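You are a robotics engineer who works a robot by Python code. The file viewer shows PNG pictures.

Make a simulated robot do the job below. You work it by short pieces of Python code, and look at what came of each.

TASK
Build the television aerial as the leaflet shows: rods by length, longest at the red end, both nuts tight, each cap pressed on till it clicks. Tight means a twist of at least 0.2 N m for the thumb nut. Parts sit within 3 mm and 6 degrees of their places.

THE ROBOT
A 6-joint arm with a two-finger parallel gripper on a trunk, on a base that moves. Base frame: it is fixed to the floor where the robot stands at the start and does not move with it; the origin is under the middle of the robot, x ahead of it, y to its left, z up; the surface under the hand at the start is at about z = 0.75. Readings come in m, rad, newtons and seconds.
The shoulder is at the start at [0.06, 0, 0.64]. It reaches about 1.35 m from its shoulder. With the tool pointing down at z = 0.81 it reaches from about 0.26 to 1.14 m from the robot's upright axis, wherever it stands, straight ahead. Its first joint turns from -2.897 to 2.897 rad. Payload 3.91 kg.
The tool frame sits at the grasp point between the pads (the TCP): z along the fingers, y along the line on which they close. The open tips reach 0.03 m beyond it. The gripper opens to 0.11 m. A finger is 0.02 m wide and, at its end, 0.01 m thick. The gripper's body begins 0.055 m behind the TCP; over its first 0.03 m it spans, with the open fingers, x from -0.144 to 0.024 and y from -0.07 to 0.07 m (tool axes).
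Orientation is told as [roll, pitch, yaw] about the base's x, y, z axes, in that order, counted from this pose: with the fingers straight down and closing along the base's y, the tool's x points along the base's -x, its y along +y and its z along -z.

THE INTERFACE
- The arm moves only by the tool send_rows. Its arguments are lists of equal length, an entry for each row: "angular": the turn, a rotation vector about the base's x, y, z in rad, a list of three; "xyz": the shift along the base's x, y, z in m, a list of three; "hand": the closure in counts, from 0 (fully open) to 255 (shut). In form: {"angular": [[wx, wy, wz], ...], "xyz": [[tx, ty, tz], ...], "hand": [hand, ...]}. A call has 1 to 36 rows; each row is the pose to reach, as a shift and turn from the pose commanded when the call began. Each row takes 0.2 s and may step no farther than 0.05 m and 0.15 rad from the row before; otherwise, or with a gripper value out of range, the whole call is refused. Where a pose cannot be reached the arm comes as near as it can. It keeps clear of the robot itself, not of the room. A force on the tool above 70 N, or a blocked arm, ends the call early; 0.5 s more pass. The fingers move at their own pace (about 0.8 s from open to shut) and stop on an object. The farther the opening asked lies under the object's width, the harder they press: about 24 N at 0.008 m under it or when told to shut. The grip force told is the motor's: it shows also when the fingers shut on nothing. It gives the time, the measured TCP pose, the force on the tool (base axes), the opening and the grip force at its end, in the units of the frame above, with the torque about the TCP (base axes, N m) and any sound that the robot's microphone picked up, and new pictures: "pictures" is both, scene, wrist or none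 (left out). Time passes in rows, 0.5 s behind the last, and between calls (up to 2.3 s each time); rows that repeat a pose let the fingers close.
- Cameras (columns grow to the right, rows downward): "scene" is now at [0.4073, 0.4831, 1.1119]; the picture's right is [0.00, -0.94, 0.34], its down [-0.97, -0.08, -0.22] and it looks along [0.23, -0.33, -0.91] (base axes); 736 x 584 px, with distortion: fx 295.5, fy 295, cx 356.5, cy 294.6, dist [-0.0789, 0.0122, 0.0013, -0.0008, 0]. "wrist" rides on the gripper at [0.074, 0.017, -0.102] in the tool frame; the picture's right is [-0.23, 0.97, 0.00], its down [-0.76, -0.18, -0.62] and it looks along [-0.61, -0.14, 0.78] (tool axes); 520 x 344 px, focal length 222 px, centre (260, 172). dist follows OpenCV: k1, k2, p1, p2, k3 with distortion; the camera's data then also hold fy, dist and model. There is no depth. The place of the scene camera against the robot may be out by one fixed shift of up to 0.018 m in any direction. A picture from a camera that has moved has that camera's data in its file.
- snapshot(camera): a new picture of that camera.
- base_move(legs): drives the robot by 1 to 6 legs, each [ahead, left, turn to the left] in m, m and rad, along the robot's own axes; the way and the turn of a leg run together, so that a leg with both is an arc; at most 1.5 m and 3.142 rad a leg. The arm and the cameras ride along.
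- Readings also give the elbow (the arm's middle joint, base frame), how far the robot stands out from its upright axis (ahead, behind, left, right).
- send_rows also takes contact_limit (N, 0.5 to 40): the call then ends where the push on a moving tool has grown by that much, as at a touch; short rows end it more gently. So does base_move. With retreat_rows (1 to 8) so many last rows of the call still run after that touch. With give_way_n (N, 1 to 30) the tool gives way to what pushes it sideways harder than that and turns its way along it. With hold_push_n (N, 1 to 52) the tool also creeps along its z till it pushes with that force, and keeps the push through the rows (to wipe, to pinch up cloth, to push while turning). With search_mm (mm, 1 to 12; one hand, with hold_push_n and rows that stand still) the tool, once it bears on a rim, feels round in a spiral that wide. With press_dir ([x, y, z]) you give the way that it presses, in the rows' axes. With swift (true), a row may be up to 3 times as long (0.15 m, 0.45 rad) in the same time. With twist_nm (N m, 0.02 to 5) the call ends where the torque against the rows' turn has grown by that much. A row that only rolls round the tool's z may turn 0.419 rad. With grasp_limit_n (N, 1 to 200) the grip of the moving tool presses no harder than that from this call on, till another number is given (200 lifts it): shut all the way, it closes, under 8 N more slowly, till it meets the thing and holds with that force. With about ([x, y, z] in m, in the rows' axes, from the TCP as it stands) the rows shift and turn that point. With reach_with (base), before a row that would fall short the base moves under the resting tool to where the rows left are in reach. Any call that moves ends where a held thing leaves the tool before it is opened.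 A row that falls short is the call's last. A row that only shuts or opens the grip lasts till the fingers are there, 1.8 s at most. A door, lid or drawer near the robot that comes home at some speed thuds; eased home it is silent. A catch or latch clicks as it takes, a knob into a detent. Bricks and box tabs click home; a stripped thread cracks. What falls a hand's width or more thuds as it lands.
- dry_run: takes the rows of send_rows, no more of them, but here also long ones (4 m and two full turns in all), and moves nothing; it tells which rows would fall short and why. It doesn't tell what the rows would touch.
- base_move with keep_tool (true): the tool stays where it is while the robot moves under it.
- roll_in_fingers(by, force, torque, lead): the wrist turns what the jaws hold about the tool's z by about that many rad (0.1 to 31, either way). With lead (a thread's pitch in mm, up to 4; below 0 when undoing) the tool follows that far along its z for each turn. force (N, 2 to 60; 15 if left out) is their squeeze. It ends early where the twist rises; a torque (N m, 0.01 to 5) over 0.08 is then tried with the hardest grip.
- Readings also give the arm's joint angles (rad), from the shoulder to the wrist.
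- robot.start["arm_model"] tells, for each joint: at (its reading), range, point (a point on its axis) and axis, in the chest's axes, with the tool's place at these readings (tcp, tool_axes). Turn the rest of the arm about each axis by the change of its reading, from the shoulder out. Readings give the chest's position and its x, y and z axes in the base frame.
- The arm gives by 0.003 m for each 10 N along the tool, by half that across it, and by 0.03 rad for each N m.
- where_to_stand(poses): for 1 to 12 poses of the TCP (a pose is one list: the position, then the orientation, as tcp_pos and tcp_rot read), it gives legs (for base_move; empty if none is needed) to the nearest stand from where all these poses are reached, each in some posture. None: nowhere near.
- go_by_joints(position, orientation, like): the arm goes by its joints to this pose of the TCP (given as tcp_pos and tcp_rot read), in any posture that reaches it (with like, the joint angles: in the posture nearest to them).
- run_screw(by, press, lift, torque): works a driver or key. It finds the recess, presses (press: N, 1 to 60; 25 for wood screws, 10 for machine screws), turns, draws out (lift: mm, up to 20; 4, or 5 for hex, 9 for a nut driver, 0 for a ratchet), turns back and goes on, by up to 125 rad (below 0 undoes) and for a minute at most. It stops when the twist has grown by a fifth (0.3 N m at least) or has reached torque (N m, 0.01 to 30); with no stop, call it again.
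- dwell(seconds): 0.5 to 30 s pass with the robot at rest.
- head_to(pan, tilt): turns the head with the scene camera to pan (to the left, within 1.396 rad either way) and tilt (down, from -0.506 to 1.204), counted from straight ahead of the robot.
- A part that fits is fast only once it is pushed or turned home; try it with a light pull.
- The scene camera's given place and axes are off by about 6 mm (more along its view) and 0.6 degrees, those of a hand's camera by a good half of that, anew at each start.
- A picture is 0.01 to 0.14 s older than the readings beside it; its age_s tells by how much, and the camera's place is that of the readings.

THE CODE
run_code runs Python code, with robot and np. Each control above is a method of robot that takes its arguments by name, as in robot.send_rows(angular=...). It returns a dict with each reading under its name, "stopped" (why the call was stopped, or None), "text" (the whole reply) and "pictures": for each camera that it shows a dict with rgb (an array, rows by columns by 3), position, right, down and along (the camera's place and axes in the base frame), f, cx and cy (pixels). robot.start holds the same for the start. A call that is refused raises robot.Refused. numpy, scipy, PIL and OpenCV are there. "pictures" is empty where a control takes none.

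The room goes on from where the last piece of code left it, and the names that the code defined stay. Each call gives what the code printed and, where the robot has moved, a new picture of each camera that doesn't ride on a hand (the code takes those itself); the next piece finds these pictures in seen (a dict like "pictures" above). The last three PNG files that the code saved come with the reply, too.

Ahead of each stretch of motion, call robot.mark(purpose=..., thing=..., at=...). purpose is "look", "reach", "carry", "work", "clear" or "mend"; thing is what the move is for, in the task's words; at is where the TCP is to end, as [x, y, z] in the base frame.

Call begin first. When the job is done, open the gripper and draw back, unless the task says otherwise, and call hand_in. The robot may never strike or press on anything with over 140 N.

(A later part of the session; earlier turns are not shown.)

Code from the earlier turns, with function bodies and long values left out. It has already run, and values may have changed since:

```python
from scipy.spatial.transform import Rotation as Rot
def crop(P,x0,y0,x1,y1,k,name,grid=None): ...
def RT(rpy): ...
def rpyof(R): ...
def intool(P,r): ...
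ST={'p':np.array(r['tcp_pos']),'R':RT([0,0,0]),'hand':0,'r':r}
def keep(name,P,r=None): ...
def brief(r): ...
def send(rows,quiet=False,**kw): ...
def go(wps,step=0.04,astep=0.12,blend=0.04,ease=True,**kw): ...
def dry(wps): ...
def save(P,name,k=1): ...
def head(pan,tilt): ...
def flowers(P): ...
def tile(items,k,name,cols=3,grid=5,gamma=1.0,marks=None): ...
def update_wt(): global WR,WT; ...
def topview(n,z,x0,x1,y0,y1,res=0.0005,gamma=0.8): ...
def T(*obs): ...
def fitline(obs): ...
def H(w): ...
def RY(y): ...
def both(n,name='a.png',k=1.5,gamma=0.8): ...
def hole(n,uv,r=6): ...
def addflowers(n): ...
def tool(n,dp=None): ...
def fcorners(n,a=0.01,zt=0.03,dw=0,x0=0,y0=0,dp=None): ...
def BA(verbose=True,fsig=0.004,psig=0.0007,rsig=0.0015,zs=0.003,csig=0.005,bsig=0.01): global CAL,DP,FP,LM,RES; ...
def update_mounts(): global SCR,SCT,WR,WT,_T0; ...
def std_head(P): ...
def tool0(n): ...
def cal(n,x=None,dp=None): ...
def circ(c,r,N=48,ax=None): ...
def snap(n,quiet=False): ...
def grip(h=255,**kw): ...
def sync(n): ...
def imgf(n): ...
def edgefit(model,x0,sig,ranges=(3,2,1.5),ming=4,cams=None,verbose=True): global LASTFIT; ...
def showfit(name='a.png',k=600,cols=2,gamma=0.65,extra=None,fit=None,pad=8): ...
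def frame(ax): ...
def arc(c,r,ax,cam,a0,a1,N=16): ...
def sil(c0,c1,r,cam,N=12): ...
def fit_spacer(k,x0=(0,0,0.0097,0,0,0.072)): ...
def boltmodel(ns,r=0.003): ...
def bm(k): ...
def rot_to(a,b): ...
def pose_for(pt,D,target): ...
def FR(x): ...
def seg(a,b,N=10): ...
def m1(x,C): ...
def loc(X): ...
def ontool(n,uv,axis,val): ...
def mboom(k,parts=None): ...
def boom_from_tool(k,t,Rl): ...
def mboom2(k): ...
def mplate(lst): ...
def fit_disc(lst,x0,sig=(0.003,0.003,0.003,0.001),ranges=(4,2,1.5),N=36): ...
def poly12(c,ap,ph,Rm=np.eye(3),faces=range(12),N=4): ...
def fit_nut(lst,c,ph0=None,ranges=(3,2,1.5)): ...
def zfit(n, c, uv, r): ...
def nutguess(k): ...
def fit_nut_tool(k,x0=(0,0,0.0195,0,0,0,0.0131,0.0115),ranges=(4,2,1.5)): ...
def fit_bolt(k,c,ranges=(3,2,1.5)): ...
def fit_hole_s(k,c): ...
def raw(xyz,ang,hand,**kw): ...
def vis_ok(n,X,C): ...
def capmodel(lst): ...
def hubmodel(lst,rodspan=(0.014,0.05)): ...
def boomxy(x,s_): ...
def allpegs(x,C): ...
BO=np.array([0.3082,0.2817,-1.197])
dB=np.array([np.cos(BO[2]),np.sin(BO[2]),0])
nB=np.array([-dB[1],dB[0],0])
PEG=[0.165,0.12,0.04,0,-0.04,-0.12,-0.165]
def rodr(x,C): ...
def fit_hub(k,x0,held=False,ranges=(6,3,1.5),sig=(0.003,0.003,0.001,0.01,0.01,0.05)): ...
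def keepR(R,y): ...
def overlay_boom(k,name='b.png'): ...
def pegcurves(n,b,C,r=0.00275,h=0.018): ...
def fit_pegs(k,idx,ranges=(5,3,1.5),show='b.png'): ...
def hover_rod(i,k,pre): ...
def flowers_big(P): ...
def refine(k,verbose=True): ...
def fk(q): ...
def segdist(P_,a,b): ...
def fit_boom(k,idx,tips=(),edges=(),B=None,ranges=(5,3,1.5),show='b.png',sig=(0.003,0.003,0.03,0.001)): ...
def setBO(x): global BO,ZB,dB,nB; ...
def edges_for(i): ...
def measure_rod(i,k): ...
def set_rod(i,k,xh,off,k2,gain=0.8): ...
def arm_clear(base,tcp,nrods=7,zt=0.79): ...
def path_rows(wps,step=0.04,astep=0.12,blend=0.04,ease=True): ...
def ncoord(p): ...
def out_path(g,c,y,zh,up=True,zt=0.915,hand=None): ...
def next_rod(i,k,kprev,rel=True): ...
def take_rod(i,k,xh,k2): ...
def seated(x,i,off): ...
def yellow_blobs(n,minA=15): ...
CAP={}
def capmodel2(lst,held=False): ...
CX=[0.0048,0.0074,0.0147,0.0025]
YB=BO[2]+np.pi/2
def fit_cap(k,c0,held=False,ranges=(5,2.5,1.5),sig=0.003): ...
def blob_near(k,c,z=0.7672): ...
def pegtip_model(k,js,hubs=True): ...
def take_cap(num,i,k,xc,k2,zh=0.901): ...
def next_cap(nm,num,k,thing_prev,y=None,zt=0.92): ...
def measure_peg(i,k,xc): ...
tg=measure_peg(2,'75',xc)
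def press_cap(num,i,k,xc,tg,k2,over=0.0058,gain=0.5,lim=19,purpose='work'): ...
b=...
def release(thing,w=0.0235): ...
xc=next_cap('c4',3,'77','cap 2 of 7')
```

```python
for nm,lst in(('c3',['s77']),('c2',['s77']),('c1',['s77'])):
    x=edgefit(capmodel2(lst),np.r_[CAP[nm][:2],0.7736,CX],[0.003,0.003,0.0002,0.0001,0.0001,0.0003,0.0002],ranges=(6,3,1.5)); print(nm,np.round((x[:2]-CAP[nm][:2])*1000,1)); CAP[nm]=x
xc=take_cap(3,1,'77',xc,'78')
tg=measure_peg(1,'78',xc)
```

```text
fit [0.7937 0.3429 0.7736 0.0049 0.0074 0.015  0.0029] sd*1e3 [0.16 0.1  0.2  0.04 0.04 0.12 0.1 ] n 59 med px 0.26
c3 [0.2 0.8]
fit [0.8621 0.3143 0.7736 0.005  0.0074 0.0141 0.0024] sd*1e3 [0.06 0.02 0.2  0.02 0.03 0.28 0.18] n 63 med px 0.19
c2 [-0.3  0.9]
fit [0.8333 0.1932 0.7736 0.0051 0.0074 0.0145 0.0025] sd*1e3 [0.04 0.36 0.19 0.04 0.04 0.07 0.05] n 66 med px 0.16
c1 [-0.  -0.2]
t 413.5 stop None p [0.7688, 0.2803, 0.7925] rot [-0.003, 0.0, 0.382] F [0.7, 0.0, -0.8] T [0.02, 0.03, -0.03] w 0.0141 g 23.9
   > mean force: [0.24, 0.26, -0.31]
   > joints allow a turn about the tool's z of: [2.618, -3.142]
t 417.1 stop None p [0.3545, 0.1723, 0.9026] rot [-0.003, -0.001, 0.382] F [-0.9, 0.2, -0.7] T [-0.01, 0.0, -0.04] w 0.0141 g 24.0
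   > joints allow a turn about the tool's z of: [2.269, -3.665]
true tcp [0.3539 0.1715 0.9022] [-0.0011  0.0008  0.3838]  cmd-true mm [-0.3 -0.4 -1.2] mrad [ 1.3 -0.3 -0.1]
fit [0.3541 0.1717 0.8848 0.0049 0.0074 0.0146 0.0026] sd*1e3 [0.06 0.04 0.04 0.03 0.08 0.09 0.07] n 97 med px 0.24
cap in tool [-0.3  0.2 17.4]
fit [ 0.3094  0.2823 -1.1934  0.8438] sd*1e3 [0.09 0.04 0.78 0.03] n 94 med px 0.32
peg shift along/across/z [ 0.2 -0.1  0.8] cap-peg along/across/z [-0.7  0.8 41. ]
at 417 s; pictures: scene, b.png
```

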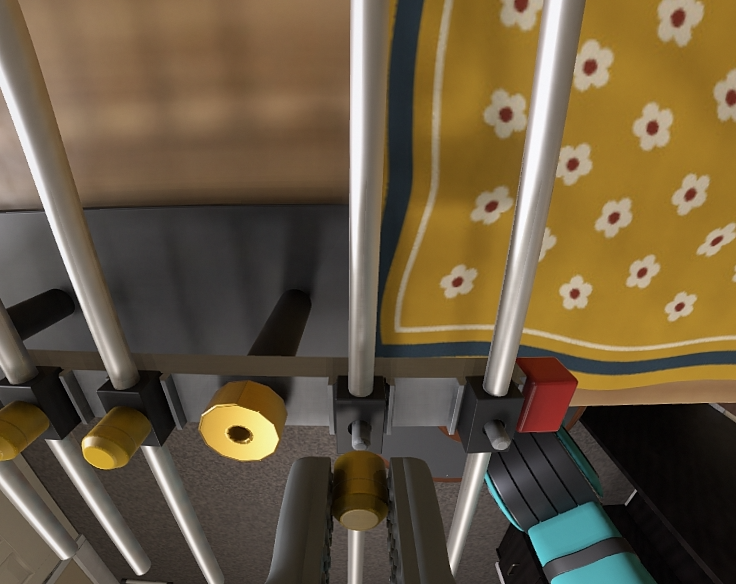

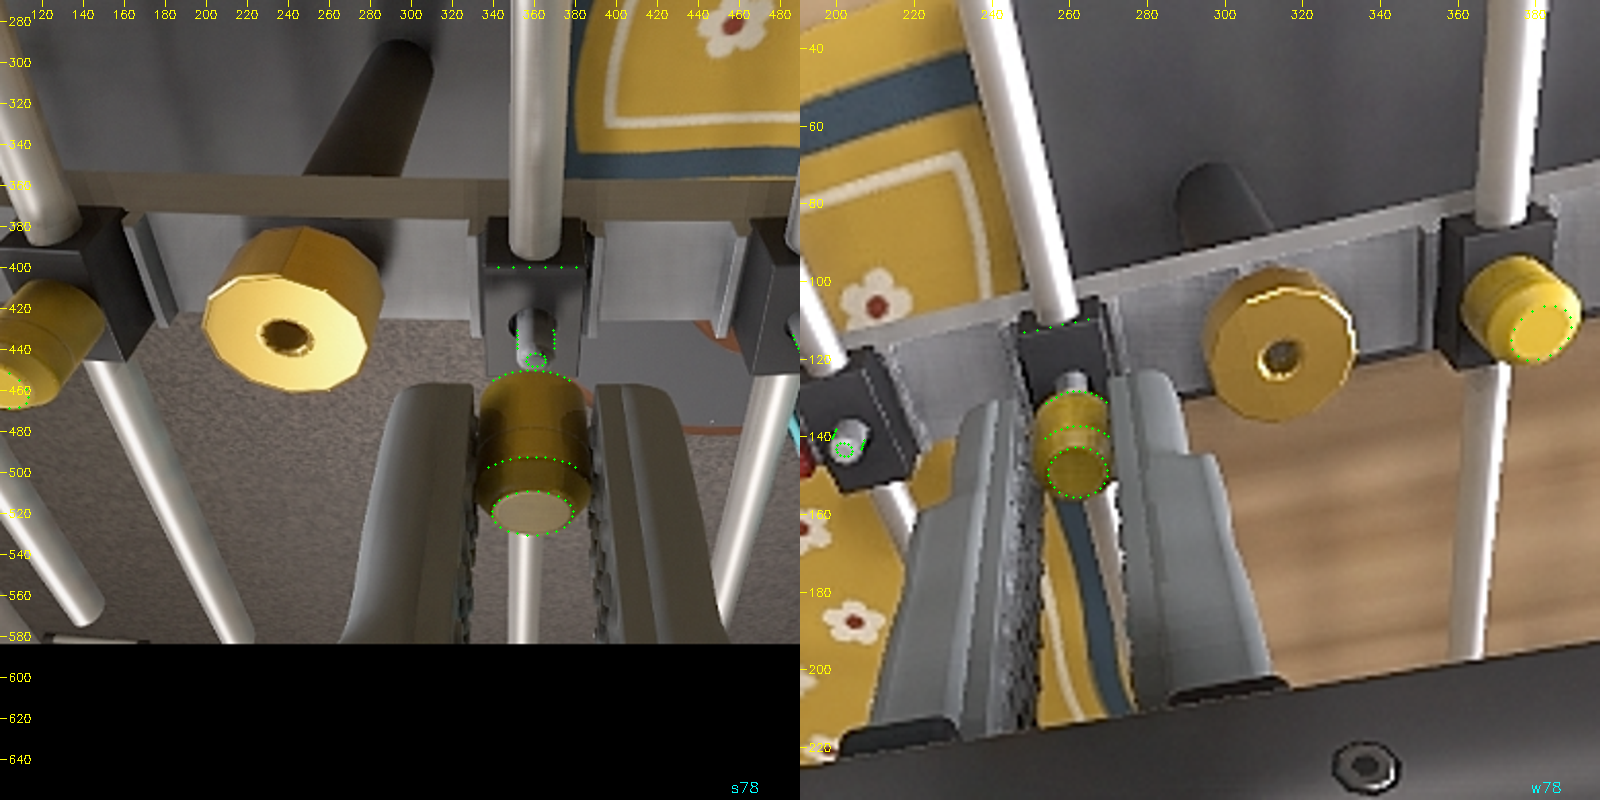

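```python
r,ok=press_cap(3,1,'78',xc,tg,'79',gain=0.45)
```

```text
corr [-0.5 -1.   0. ]
t 419.4 stop None p [0.3536, 0.1699, 0.8867] rot [-0.002, -0.003, 0.385] F [3.3, 0.5, 12.7] T [-0.01, -0.12, -0.02] w 0.0141 g 24.2
   > joints allow a turn about the tool's z of: [2.269, -3.665]
   > heard: snap
true tcp [0.3536 0.1701 0.8873] [-0.0021 -0.0035  0.3845]  cmd-true mm [ 0.1  1.  -5.2] mrad [-0.7  4.3 -0.7]
t 420.4 stop None p [0.3535, 0.17, 0.887] rot [-0.002, -0.002, 0.385] F [0.8, -0.7, 1.1] T [0.02, -0.05, 0.01] w 0.0141 g 23.8
   > joints allow a turn about the tool's z of: [2.269, -3.665]
t 420.9 stop None p [0.3536, 0.1701, 0.8871] rot [0.0, 0.0, 0.383] F [0.9, 0.5, 0.2] T [0.02, -0.09, -0.04] w 0.0141 g 24.1
   > joints allow a turn about the tool's z of: [2.269, -3.665]
true tcp [0.3534 0.1705 0.8873] [-0.001  -0.0002  0.3839]  cmd-true mm [0.3 0.5 1.2] mrad [-0.5  0.9 -0. ]
fit [0.3536 0.1709 0.8699 0.0048 0.0073 0.0147 0.0026] sd*1e3 [0.06 0.04 0.04 0.03 0.09 0.1  0.08] n 97 med px 0.27
cap in tool [-0.3  0.3 17.4] cap-peg [-0.1  0.1 26.1]
at 421 s; pictures: scene, a.png
```

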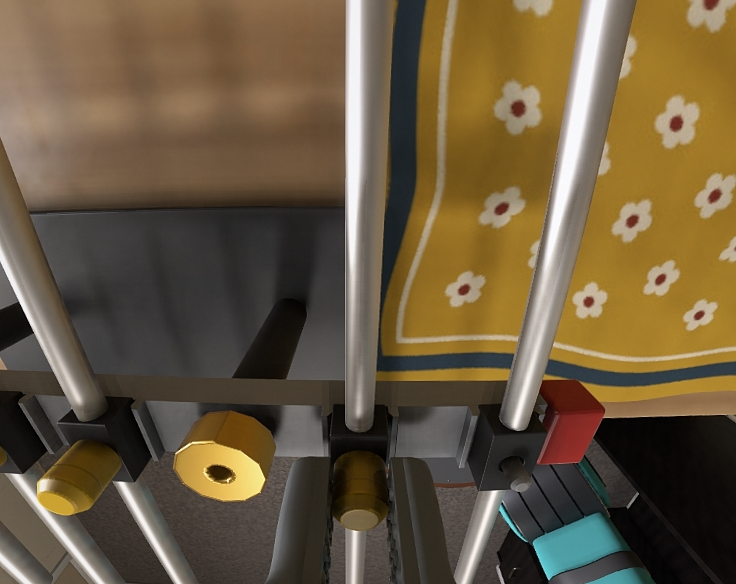

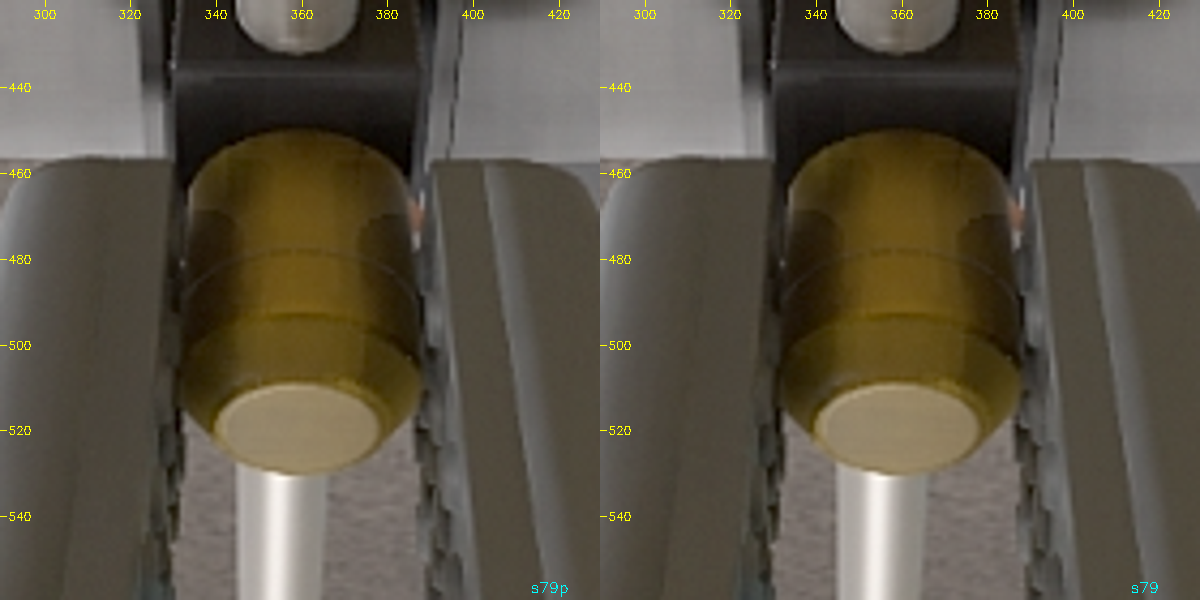

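```python
p1=ST['p'].copy(); R_=ST['R']
r=send([(p1+[0,0,z],R_,255) for z in (0.0004,0.0007,0.0007,0.0007)])
snap('80')
tile([('s79',360,490,70),('s80',360,490,70)],600,'a.png',cols=2,gamma=0.7)
```

```text
t 421.8 stop None p [0.3541, 0.1699, 0.8888] rot [0.002, 0.0, 0.383] F [-1.3, 2.5, -3.3] T [0.08, 0.01, 0.04] w 0.0141 g 24.1
   > mean force: [-1.31, 1.51, -2.51]
   > joints allow a turn about the tool's z of: [2.269, -3.665]
true tcp [0.3536 0.1705 0.8877] [0.0009 0.0005 0.3841]  cmd-true mm [0.1 0.5 1.5] mrad [-2.  -0.5 -0.2]
at 422 s; pictures: scene, a.png
```

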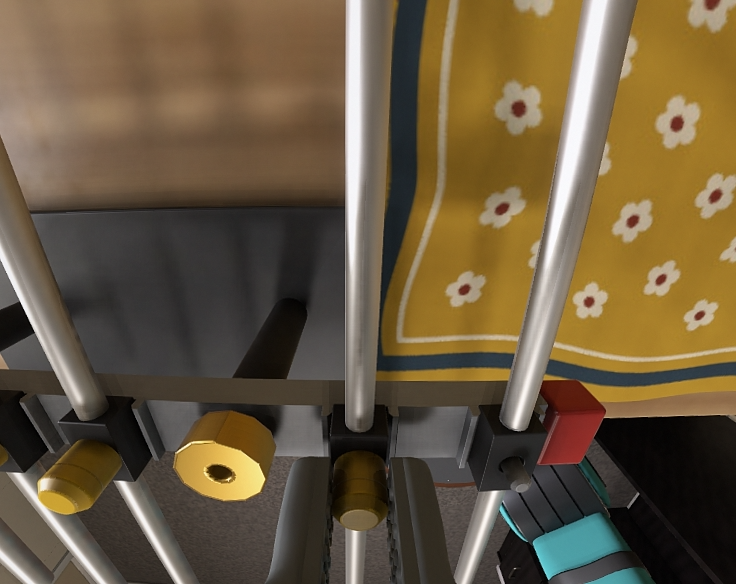

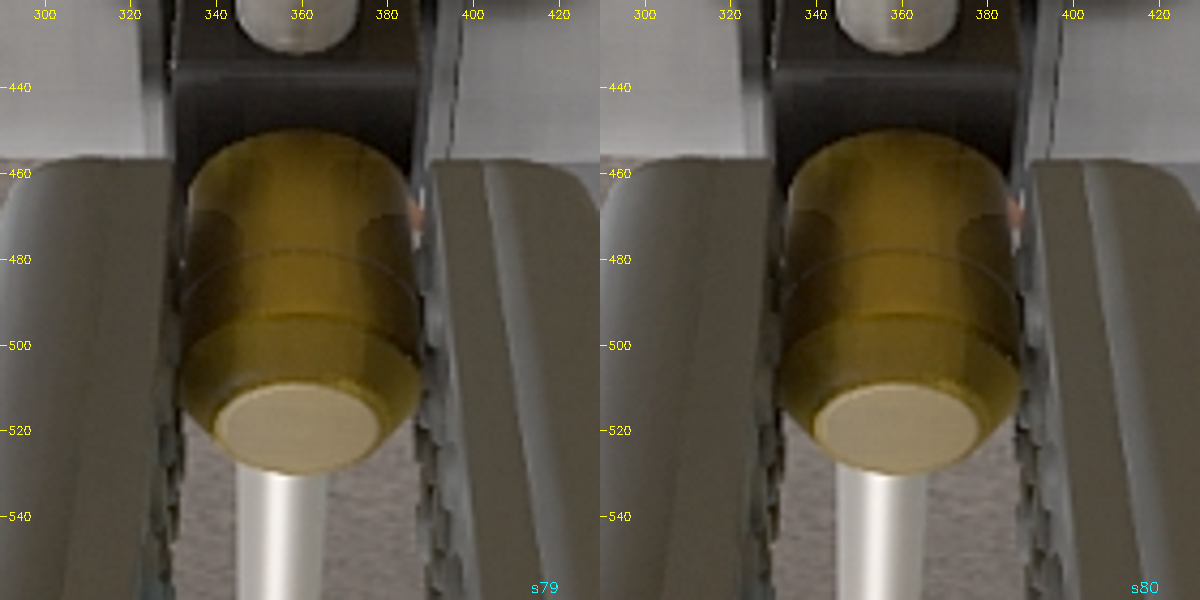

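```python
DONE=[3,2,1]
xc=next_cap('c1',4,'81','cap 3 of 7')
```

```text
t 423.0 stop None p [0.3544, 0.1699, 0.8885] rot [0.002, 0.001, 0.383] F [-1.1, -0.9, -0.2] T [0.01, 0.04, 0.0] w 0.0235 g 0.0
   > mean force: [-0.27, 0.4, -0.78]
   > joints allow a turn about the tool's z of: [2.269, -3.665]
t 426.3 stop None p [0.8324, 0.1928, 0.8132] rot [0.002, -0.002, 0.384] F [0.1, 0.3, -0.1] T [0.01, 0.02, -0.01] w 0.0235 g 0.0
   > joints allow a turn about the tool's z of: [2.793, -3.142]
true tcp [0.8326 0.1924 0.813 ] [ 0.0023 -0.0005  0.3838]  cmd-true mm [0.7 0.9 2. ] mrad [-2.4 -0.4 -0. ]
blobs [[0.8351 0.1938 0.7672]
 [0.833  0.1918 0.7672]]
fit [0.8341 0.1925 0.7731 0.0048 0.0074 0.0147 0.0024] sd*1e3 [0.04 0.03 0.05 0.03 0.03 0.08 0.08] n 117 med px 0.19
cap in tool [-1.4 -0.5 39.8] moved [ 0.8 -0.7]
at 426 s; pictures: scene, a.png
```

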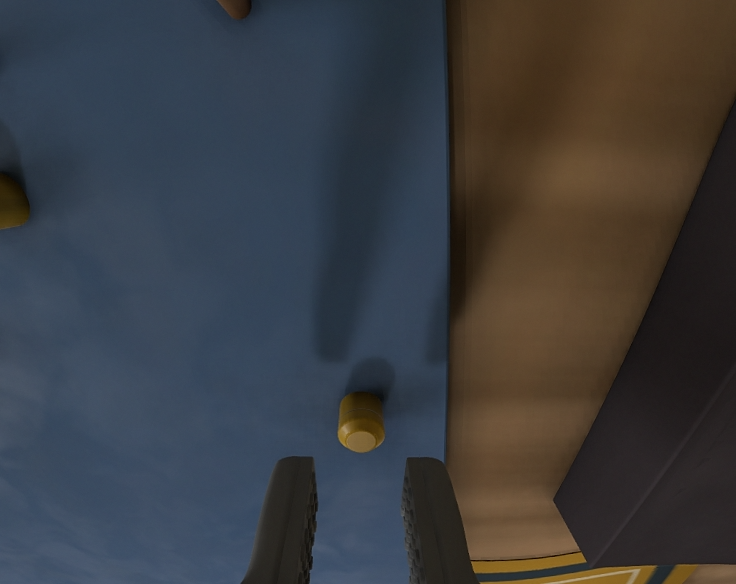

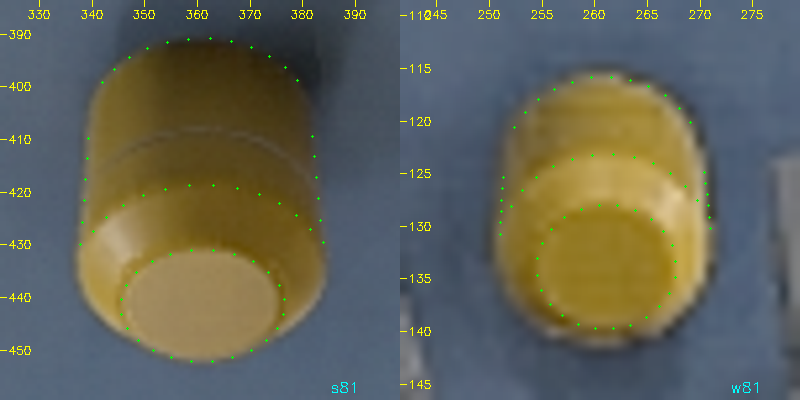

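```python
def take_cap(num,i,k,xc,k2,zh=0.901,aim=(0.0006,-0.0005)):
    sync(k); Rg=ST['R']; y=rpyof(Rg)[2]
    g=np.array([xc[0],xc[1],xc[2]+0.0172])
    r=send(path_rows([(g,Rg)],step=0.012)+[(g,Rg,255)]*3)
    assert 0.0115<r['gripper_width']<0.0165
    tg=boomxy(BO,PEG[i])+dB*aim[0]+nB*aim[1]; yr=YB
    robot.mark(purpose='carry',thing='cap %d of 7'%num,at=[float(tg[0]),float(tg[1]),0.887])
    d=tg-g; d[2]=0; u=d/np.linalg.norm(d); dy=yr-y
    w1=g+u*0.09; w1[2]=0.915; w2=tg-u*0.015; w2[2]=0.922
    r=go([(g+[0,0,0.035],),(w1,RY(y+dy*0.15)),(w2,RY(yr)),([tg[0],tg[1],zh],RY(yr),None,0.3)],step=0.04,astep=0.13,blend=0.025)
    p,T_=snap(k2)
    x=fit_cap(k2,p+T_@[0,0,0.0168],held=True,ranges=(5,2.5,1.5),sig=0.002); print('cap in tool',np.round(T_.T@(x-p)*1000,1))
    return x
xc=take_cap(4,0,'81',xc,'82')
tg=measure_peg(0,'82',xc)
```

```text
t 428.4 stop None p [0.836, 0.1918, 0.7917] rot [0.0, 0.0, 0.384] F [0.3, -0.4, 0.1] T [0.0, -0.01, -0.01] w 0.014 g 24.3
   > mean force: [-0.12, 0.12, 0.46]
   > joints allow a turn about the tool's z of: [2.793, -3.142]
t 432.3 stop None p [0.3713, 0.1285, 0.9016] rot [0.0, 0.0, 0.384] F [-0.2, 0.1, -0.1] T [-0.02, 0.0, -0.01] w 0.014 g 24.1
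   > joints allow a turn about the tool's z of: [2.269, -3.491]
true tcp [0.3708 0.1292 0.9014] [ 0.0023 -0.0001  0.3841]  cmd-true mm [-0.5 -0.6 -0.4] mrad [-2.1 -0.8 -0.3]
fit [0.3695 0.1287 0.8841 0.0049 0.0075 0.0145 0.0026] sd*1e3 [0.06 0.04 0.04 0.03 0.1  0.1  0.08] n 99 med px 0.27
cap in tool [ 1.4  0.1 17.4]
fit [ 0.3101  0.2826 -1.1962  0.8427] sd*1e3 [0.31 0.13 2.34 0.05] n 64 med px 0.36
peg shift along/across/z [ 0.3 -0.1 -0.3] cap-peg along/across/z [-0.1 -1.1 41.4]
at 432 s; pictures: scene, b.png
```

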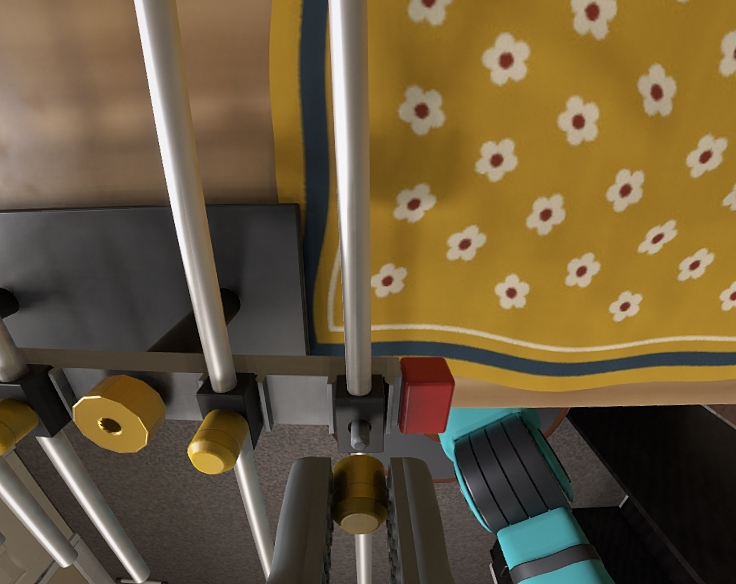

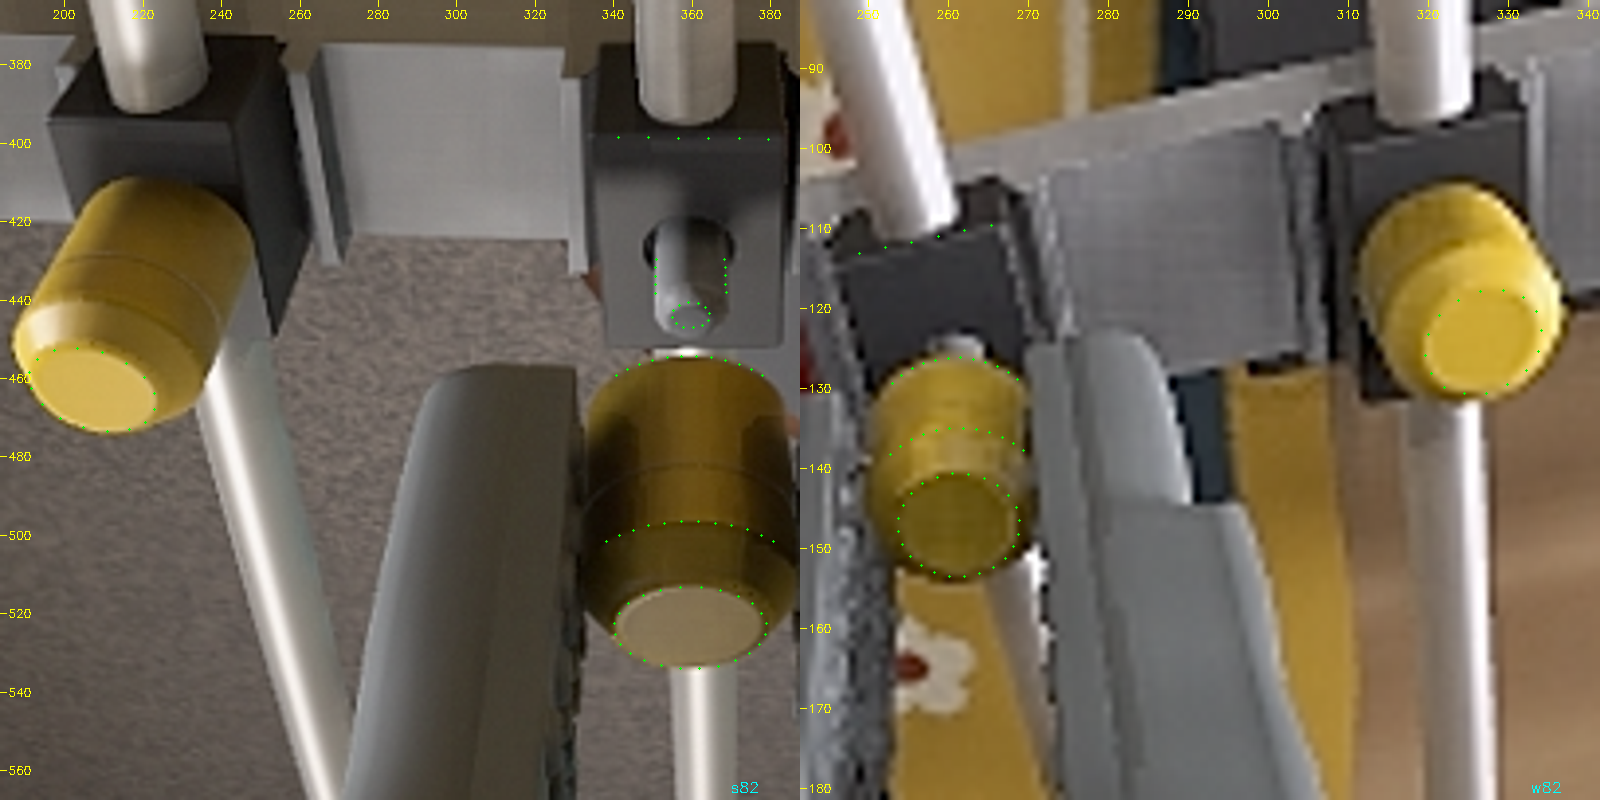

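```python
def press_cap(num,i,k,xc,tg,k2,over=0.0058,gain=0.5,lim=19,purpose='work'):
    sync(k); d=np.r_[tg[:2]-xc[:2],0]; print('corr',np.round(d*1000,1)); assert np.linalg.norm(d)<0.003
    p0=ST['p']+d*gain; R_=ST['R']; dz=tg[2]+0.0267-xc[2]
    robot.mark(purpose=purpose,thing='cap %d of 7'%num,at=[float(tg[0]),float(tg[1]),float(p0[2]+dz)])
    zs=np.r_[-0.001,np.linspace(-0.003,dz,max(2,int(round((-0.003-dz)/0.0028))+1)),dz-over*np.array([0.3,0.55,0.8,1.0])]
    r=send([(p0+[0,0,z],R_,255) for z in zs],contact_limit=lim)
    snapd='snap' in r['text'] or 'click' in r['text']
    snap(k2+'p')
    if not snapd or r['stopped'] or 'pop' in r['text']: print('CHECK',snapd,r['stopped']); return r,False
    p1=ST['p'].copy(); F=np.array(r['contact_force']); up=(F[2]+2.2)*0.00039
    r=send([(p1+[0,0,up*f],R_,255) for f in (0.45,0.8,1,1)])
    for _ in range(2):
        if 'pop' not in r['text'] and r['contact_force'][2]>-1.7:
            p1=ST['p'].copy(); up=min(0.001,(r['contact_force'][2]+2.8)*0.0003)
            r=send([(p1+[0,0,up*f],R_,255) for f in (0.6,1,1)])
    p,T_=snap(k2); tl=tool('w'+k)[1].T@(xc-tool('w'+k)[0])
    x=fit_cap(k2,p+T_@tl,held=True,ranges=(4,2.5,1.5),sig=0.002); print('cap in tool',np.round(T_.T@(x-p)*1000,1),'cap-peg',np.round((x-tg)*1000,1))
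    tile([('s'+k2+'p',360,490,70),('s'+k2,360,490,70)],600,'a.png',cols=2,gamma=0.7)
    return r,'pop' not in r['text']
r,ok=press_cap(4,0,'82',xc,tg,'83',gain=0.7)
```

```text
corr [1.  0.3 0. ]
t 434.6 stop None p [0.3708, 0.1289, 0.8872] rot [0.0, -0.004, 0.384] F [3.2, -0.5, 13.2] T [-0.08, -0.04, 0.04] w 0.014 g 24.0
   > joints allow a turn about the tool's z of: [2.269, -3.491]
   > heard: snap
true tcp [0.3711 0.1293 0.8867] [ 0.0014 -0.0039  0.3848]  cmd-true mm [ 0.4  0.1 -5.8] mrad [-0.6  3.9 -0.7]
t 435.5 stop None p [0.3711, 0.1286, 0.8864] rot [0.0, -0.002, 0.384] F [0.7, 0.5, 0.8] T [0.02, -0.01, 0.01] w 0.0139 g 23.5
   > joints allow a turn about the tool's z of: [2.269, -3.491]
   > heard: pop
true tcp [0.3709 0.1293 0.8878] [ 0.0025 -0.0011  0.3846]  cmd-true mm [ 0.6  0.1 -0.8] mrad [-0.6  0.9 -0.4]
fit [0.3697 0.129  0.8712 0.0049 0.0075 0.0146 0.0025] sd*1e3 [0.06 0.04 0.04 0.03 0.1  0.1  0.08] n 96 med px 0.24
cap in tool [ 1.3  0.1 16.5] cap-peg [-0.8 -0.1 28.5]
at 436 s; pictures: scene, a.png
```

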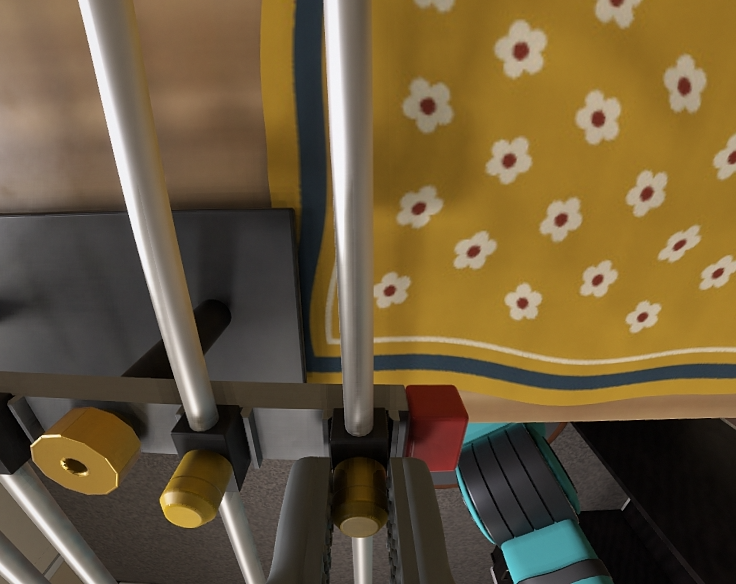

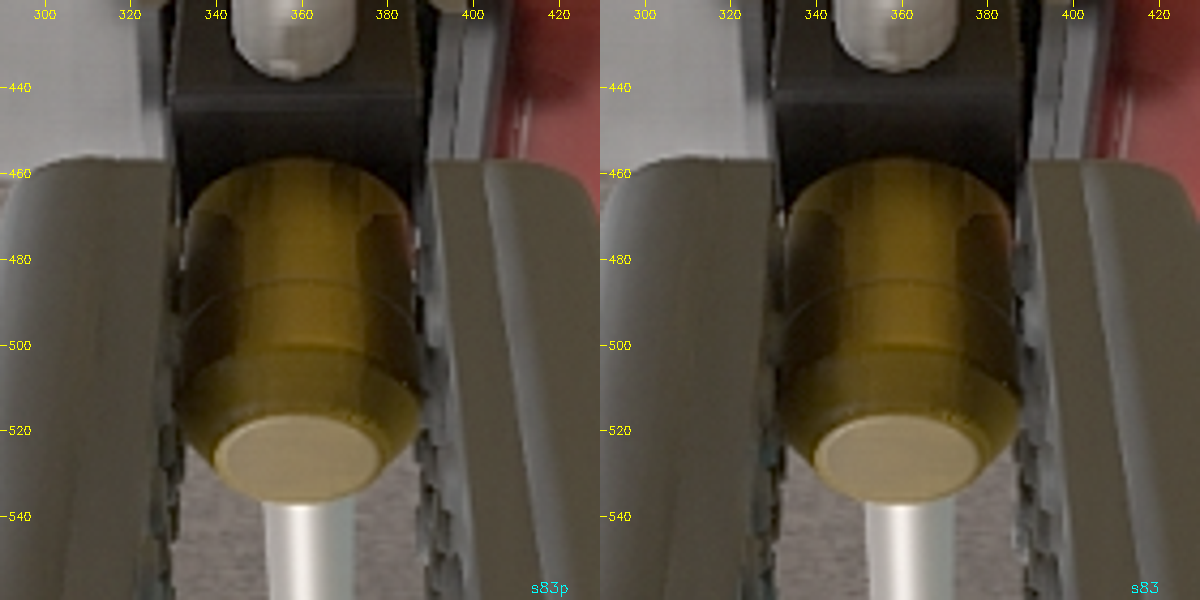

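```python
def fit_cap_tilt(k,c0,verbose=False):
    lst=['s'+k,'w'+k]; p,T_=tool('w'+k)
    def model(x,C):
        c=x[:3]; o=[]; R=Rot.from_rotvec(dB*x[3]+nB*x[4]).as_matrix(); ax=R[:,2]
        for n in lst:
            cp=C(n)['position']
            o+=[(n,circ(c,x[5],24,ax=R)),(n,arc(c-ax*x[6],0.0074,ax,cp,-50,50,14)),(n,arc(c-ax*x[7],0.0074,ax,cp,-45,45,12))]
        return o
    x=edgefit(model,np.r_[c0,0,0,0.0048,0.0146,0.0025],[0.002,0.002,0.002,0.1,0.1,0.0001,0.0002,0.0002],ranges=(3,2,1.5),verbose=verbose)
    print(k,'in tool',np.round(T_.T@(x[:3]-p)*1000,2),'tilt about along/across deg',np.round(np.degrees(x[3:5]),1),np.round(x[5:]*1000,2))
    return x
for k,t in [('68',(-0.7,0.3,16.3)),('69',(-0.7,0.3,16.3)),('70',(-0.7,0.3,16.3)),('71',(-0.7,0.3,16.3)),('73',(-0.5,0.3,16)),('74p',(-0.4,0.3,15.7)),('74',(-0.4,0.3,15.7)),('75',(-0.4,0.3,15.7)),('76p',(-0.4,0.3,15.7)),('76',(-0.4,0.3,15.7)),('78',(-0.3,0.2,17.4)),('79p',(-0.3,0.2,17.4)),('80',(-0.3,0.2,17.4)),('82',(1.4,0.1,17.4)),('83p',(1.3,0.1,16.5)),('83',(1.3,0.1,16.5))]:
    p,T_=tool('w'+k); fit_cap_tilt(k,p+T_@np.array(t)/1000)
tile([('s82',360,490,60),('s83p',360,490,60),('s83',360,490,60),('w82',262,140,30),('w83p',262,140,30),('w83',262,140,30)],500,'a.png',cols=3,gamma=0.7)
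```

```text
68 in tool [-0.71  0.27 16.23] tilt about along/across deg [-0.7 -1.1] [ 4.71 14.58  2.42]
69 in tool [-0.61  0.26 16.31] tilt about along/across deg [-0.4 -1.1] [ 4.72 14.64  2.42]
70 in tool [-0.57  0.27 16.34] tilt about along/across deg [-0.2 -0.9] [ 4.72 14.58  2.46]
71 in tool [-0.59  0.27 16.3 ] tilt about along/across deg [-0.5 -1.3] [ 4.72 14.63  2.38]
73 in tool [-0.47  0.26 15.95] tilt about along/across deg [-1.2 -1.4] [ 4.68 14.6   2.27]
74p in tool [-0.45  0.18 15.64] tilt about along/across deg [-0.3 -1.2] [ 4.76 14.63  2.53]
74 in tool [-0.4   0.25 15.7 ] tilt about along/across deg [-0.4 -1.5] [ 4.7  14.56  2.41]
75 in tool [-0.44  0.26 15.67] tilt about along/across deg [-0.9 -1.6] [ 4.69 14.58  2.4 ]
76p in tool [-0.42  0.22 15.61] tilt about along/across deg [-0.5 -1.4] [ 4.79 14.64  2.51]
76 in tool [-0.4   0.26 15.65] tilt about along/across deg [-0.6 -1.3] [ 4.75 14.62  2.48]
78 in tool [-0.31  0.22 17.39] tilt about along/across deg [-0.7 -1. ] [ 4.83 14.64  2.57]
79p in tool [-0.28  0.23 17.45] tilt about along/across deg [-0.1 -1.4] [ 4.77 14.62  2.49]
80 in tool [-0.29  0.26 17.42] tilt about along/across deg [-0.3 -0.9] [ 4.79 14.64  2.52]
82 in tool [ 1.38  0.06 17.37] tilt about along/across deg [-0.8 -0.2] [ 4.81 14.6   2.55]
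83p in tool [ 1.31  0.16 16.56] tilt about along/across deg [-0.1 -0.3] [ 4.87 14.67  2.55]
83 in tool [ 1.34  0.24 16.59] tilt about along/across deg [-0.4 -1.1] [ 4.8  14.67  2.32]
at 436 s; pictures: a.png
```

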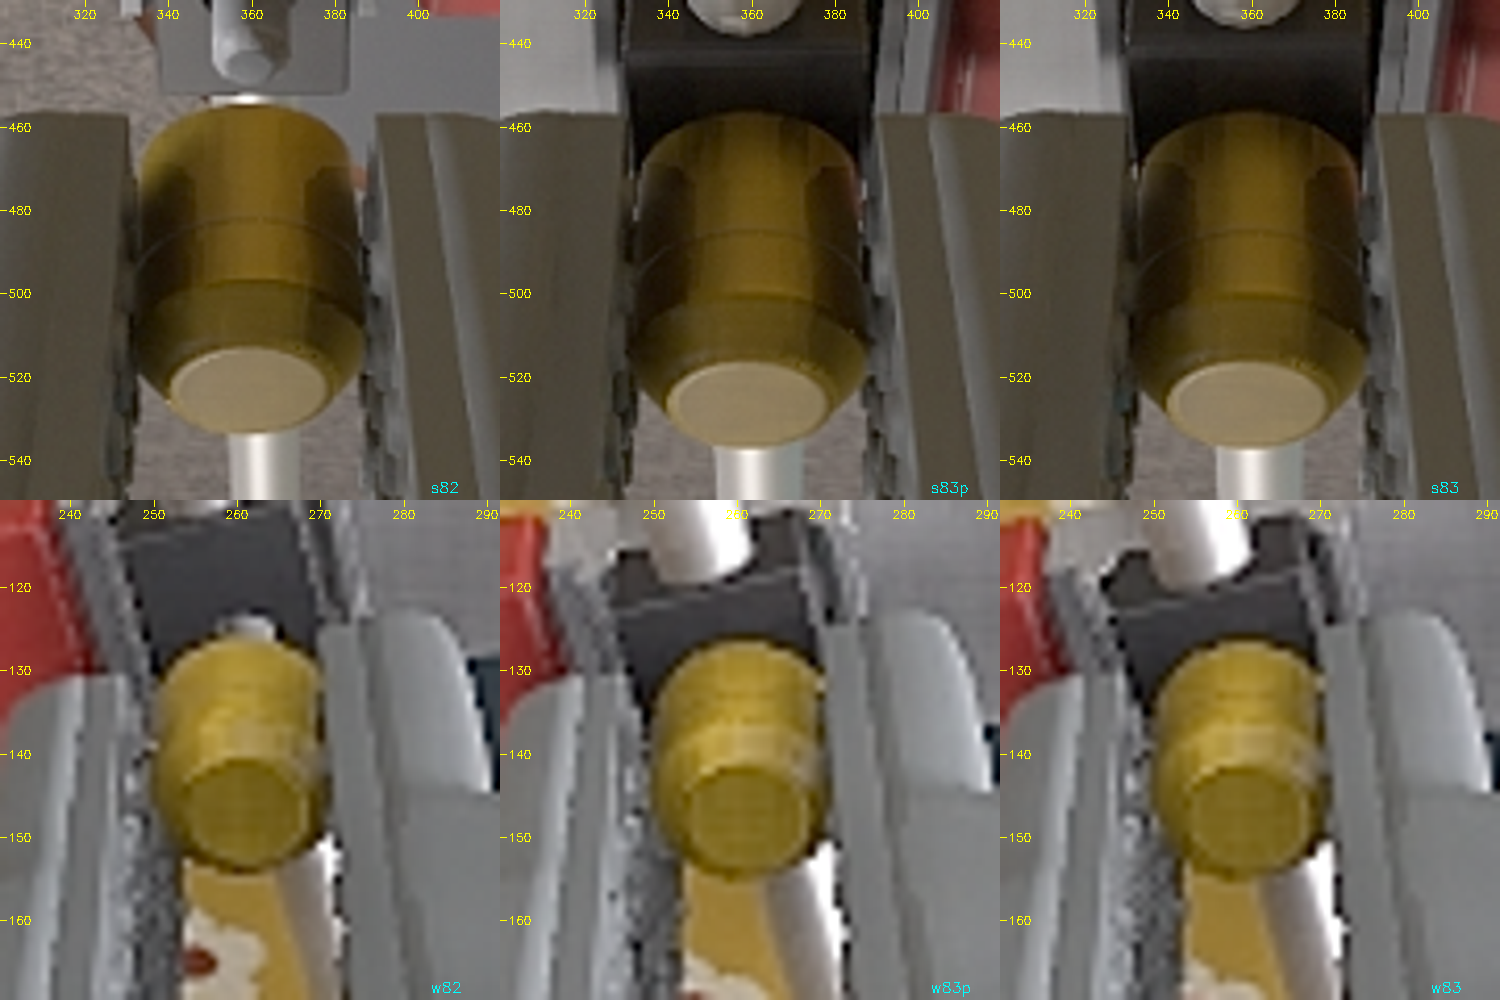

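```python
def repress(num,i,k,k1,k2,tl,tg,dxy=(0.0005,0,0)):
    sync(k); p0=ST['p'].copy(); R_=ST['R']; dxy=np.array(dxy)
    robot.mark(purpose='mend',thing='cap %d of 7'%num,at=[float(tg[0]),float(tg[1]),0.886])
    r=send([(p0+[0,0,0.003],R_,255),(p0+dxy*0.5+[0,0,0.0068],R_,255),(p0+dxy+[0,0,0.0085],R_,255)])
    p,T_=snap(k1)
    xc=fit_cap(k1,p+T_@np.array(tl),held=True,ranges=(4,2.5,1.5),sig=0.002)
    tg=measure_peg(i,k1,xc)
    r,ok=press_cap(num,i,k1,xc,tg,k2,purpose='mend')
    return r,ok,xc,tg
r,ok,xc,tg=repress(4,0,'83','84','85',(0.0013,0.0002,0.0166),tg)
```

```text
t 436.5 stop None p [0.3713, 0.1299, 0.8947] rot [0.0, 0.0, 0.384] F [0.2, -0.1, 0.6] T [0.02, -0.01, 0.0] w 0.0139 g 23.9
   > joints allow a turn about the tool's z of: [2.269, -3.491]
true tcp [0.3709 0.129  0.8953] [0.0029 0.0001 0.3846]  cmd-true mm [0.5 0.3 0.9] mrad [ 0.1 -1.3 -0. ]
fit [0.3696 0.1288 0.8788 0.0049 0.0075 0.0145 0.0025] sd*1e3 [0.06 0.04 0.04 0.03 0.1  0.11 0.08] n 98 med px 0.23
fit [ 0.3086  0.2817 -1.1849  0.844 ] sd*1e3 [0.34 0.14 2.71 0.05] n 53 med px 0.31
peg shift along/across/z [ 0.5 -0.   1. ] cap-peg along/across/z [-0.3 -1.  34.7]
corr [1.  0.1 0. ]
t 438.3 stop None p [0.3723, 0.1285, 0.8867] rot [0.002, 0.0, 0.384] F [-0.7, -0.7, 9.8] T [-0.04, 0.06, 0.0] w 0.0139 g 24.4
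   > joints allow a turn about the tool's z of: [2.269, -3.491]
   > heard: snap
true tcp [0.3712 0.1287 0.8865] [ 0.003  -0.0002  0.3841]  cmd-true mm [ 0.2  0.3 -5. ] mrad [-0.2  0.2  0.5]
t 439.2 stop None p [0.3724, 0.1283, 0.8873] rot [0.0, 0.0, 0.384] F [-0.5, -0.6, -1.6] T [-0.05, -0.03, -0.01] w 0.0139 g 23.9
   > joints allow a turn about the tool's z of: [2.269, -3.491]
t 439.9 stop None p [0.3723, 0.1283, 0.8873] rot [0.0, 0.0, 0.384] F [0.2, 0.3, -0.5] T [0.0, -0.02, 0.03] w 0.0139 g 24.0
   > joints allow a turn about the tool's z of: [2.269, -3.491]
t 440.6 stop None p [0.3723, 0.1284, 0.8876] rot [0.0, 0.0, 0.384] F [0.0, 0.3, -2.1] T [-0.03, -0.01, 0.0] w 0.0139 g 23.6
   > joints allow a turn about the tool's z of: [2.269, -3.491]
true tcp [0.3718 0.1292 0.8876] [ 0.001  -0.0001  0.384 ]  cmd-true mm [-0.4 -0.1 -0.4] mrad [1.7 0.9 0.6]
fit [0.3705 0.1289 0.8711 0.0049 0.0075 0.0145 0.0024] sd*1e3 [0.06 0.04 0.04 0.03 0.11 0.11 0.11] n 100 med px 0.32
cap in tool [ 1.3  0.2 16.5] cap-peg [-0.1  0.  27.1]
at 441 s; pictures: scene, b.png, a.png
```

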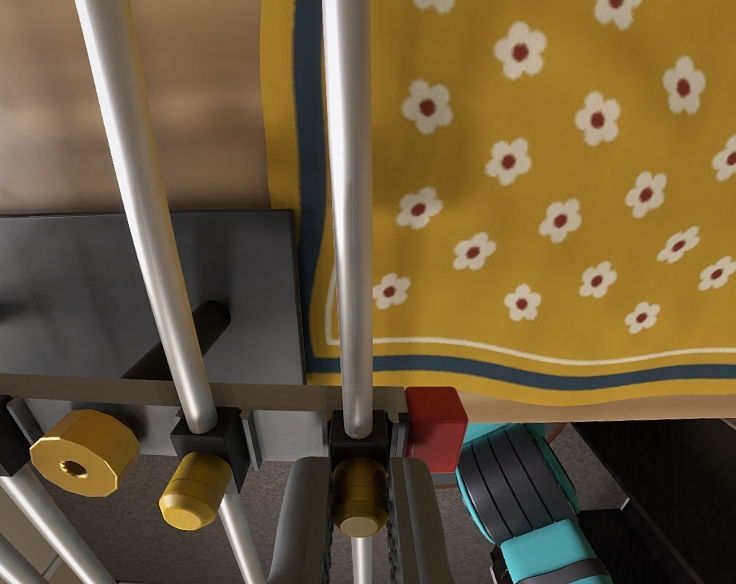

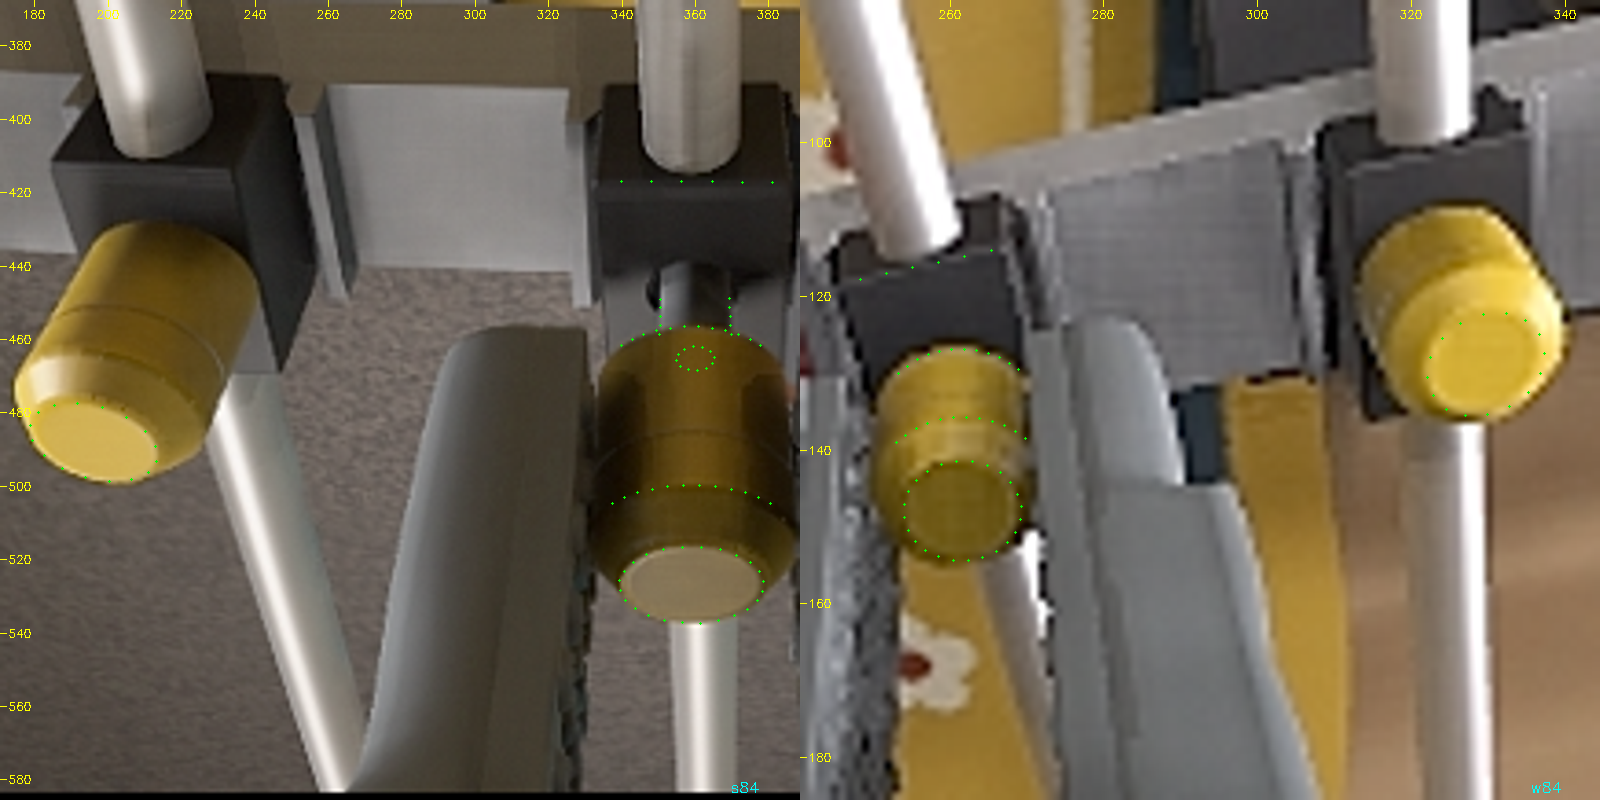

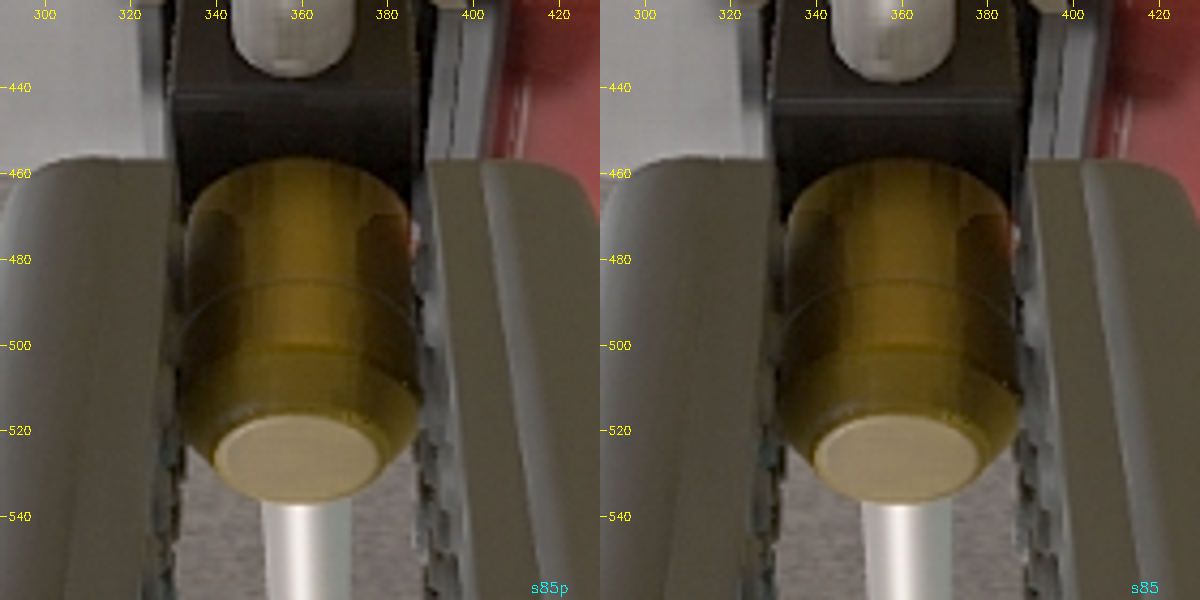

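```python
p1=ST['p'].copy(); R_=ST['R']
robot.mark(purpose='work',thing='cap 4 of 7',at=[float(v) for v in p1])
r=send([(p1+[0,0,z],R_,255) for z in (0.0003,0.0005,0.0005,0.0005)])
snap('86')
tile([('s85',360,490,70),('s86',360,490,70)],600,'a.png',cols=2,gamma=0.7)
```

```text
t 441.5 stop None p [0.3723, 0.1284, 0.8876] rot [0.0, 0.0, 0.384] F [0.0, -0.1, -2.3] T [-0.06, 0.0, 0.02] w 0.0139 g 24.4
   > mean force: [-0.27, -0.73, -2.15]
   > joints allow a turn about the tool's z of: [2.269, -3.491]
true tcp [0.3718 0.1292 0.8877] [ 0.0011 -0.0001  0.384 ]  cmd-true mm [-0.4 -0.1  0. ] mrad [1.7 0.9 0.6]
at 442 s; pictures: scene, a.png
```

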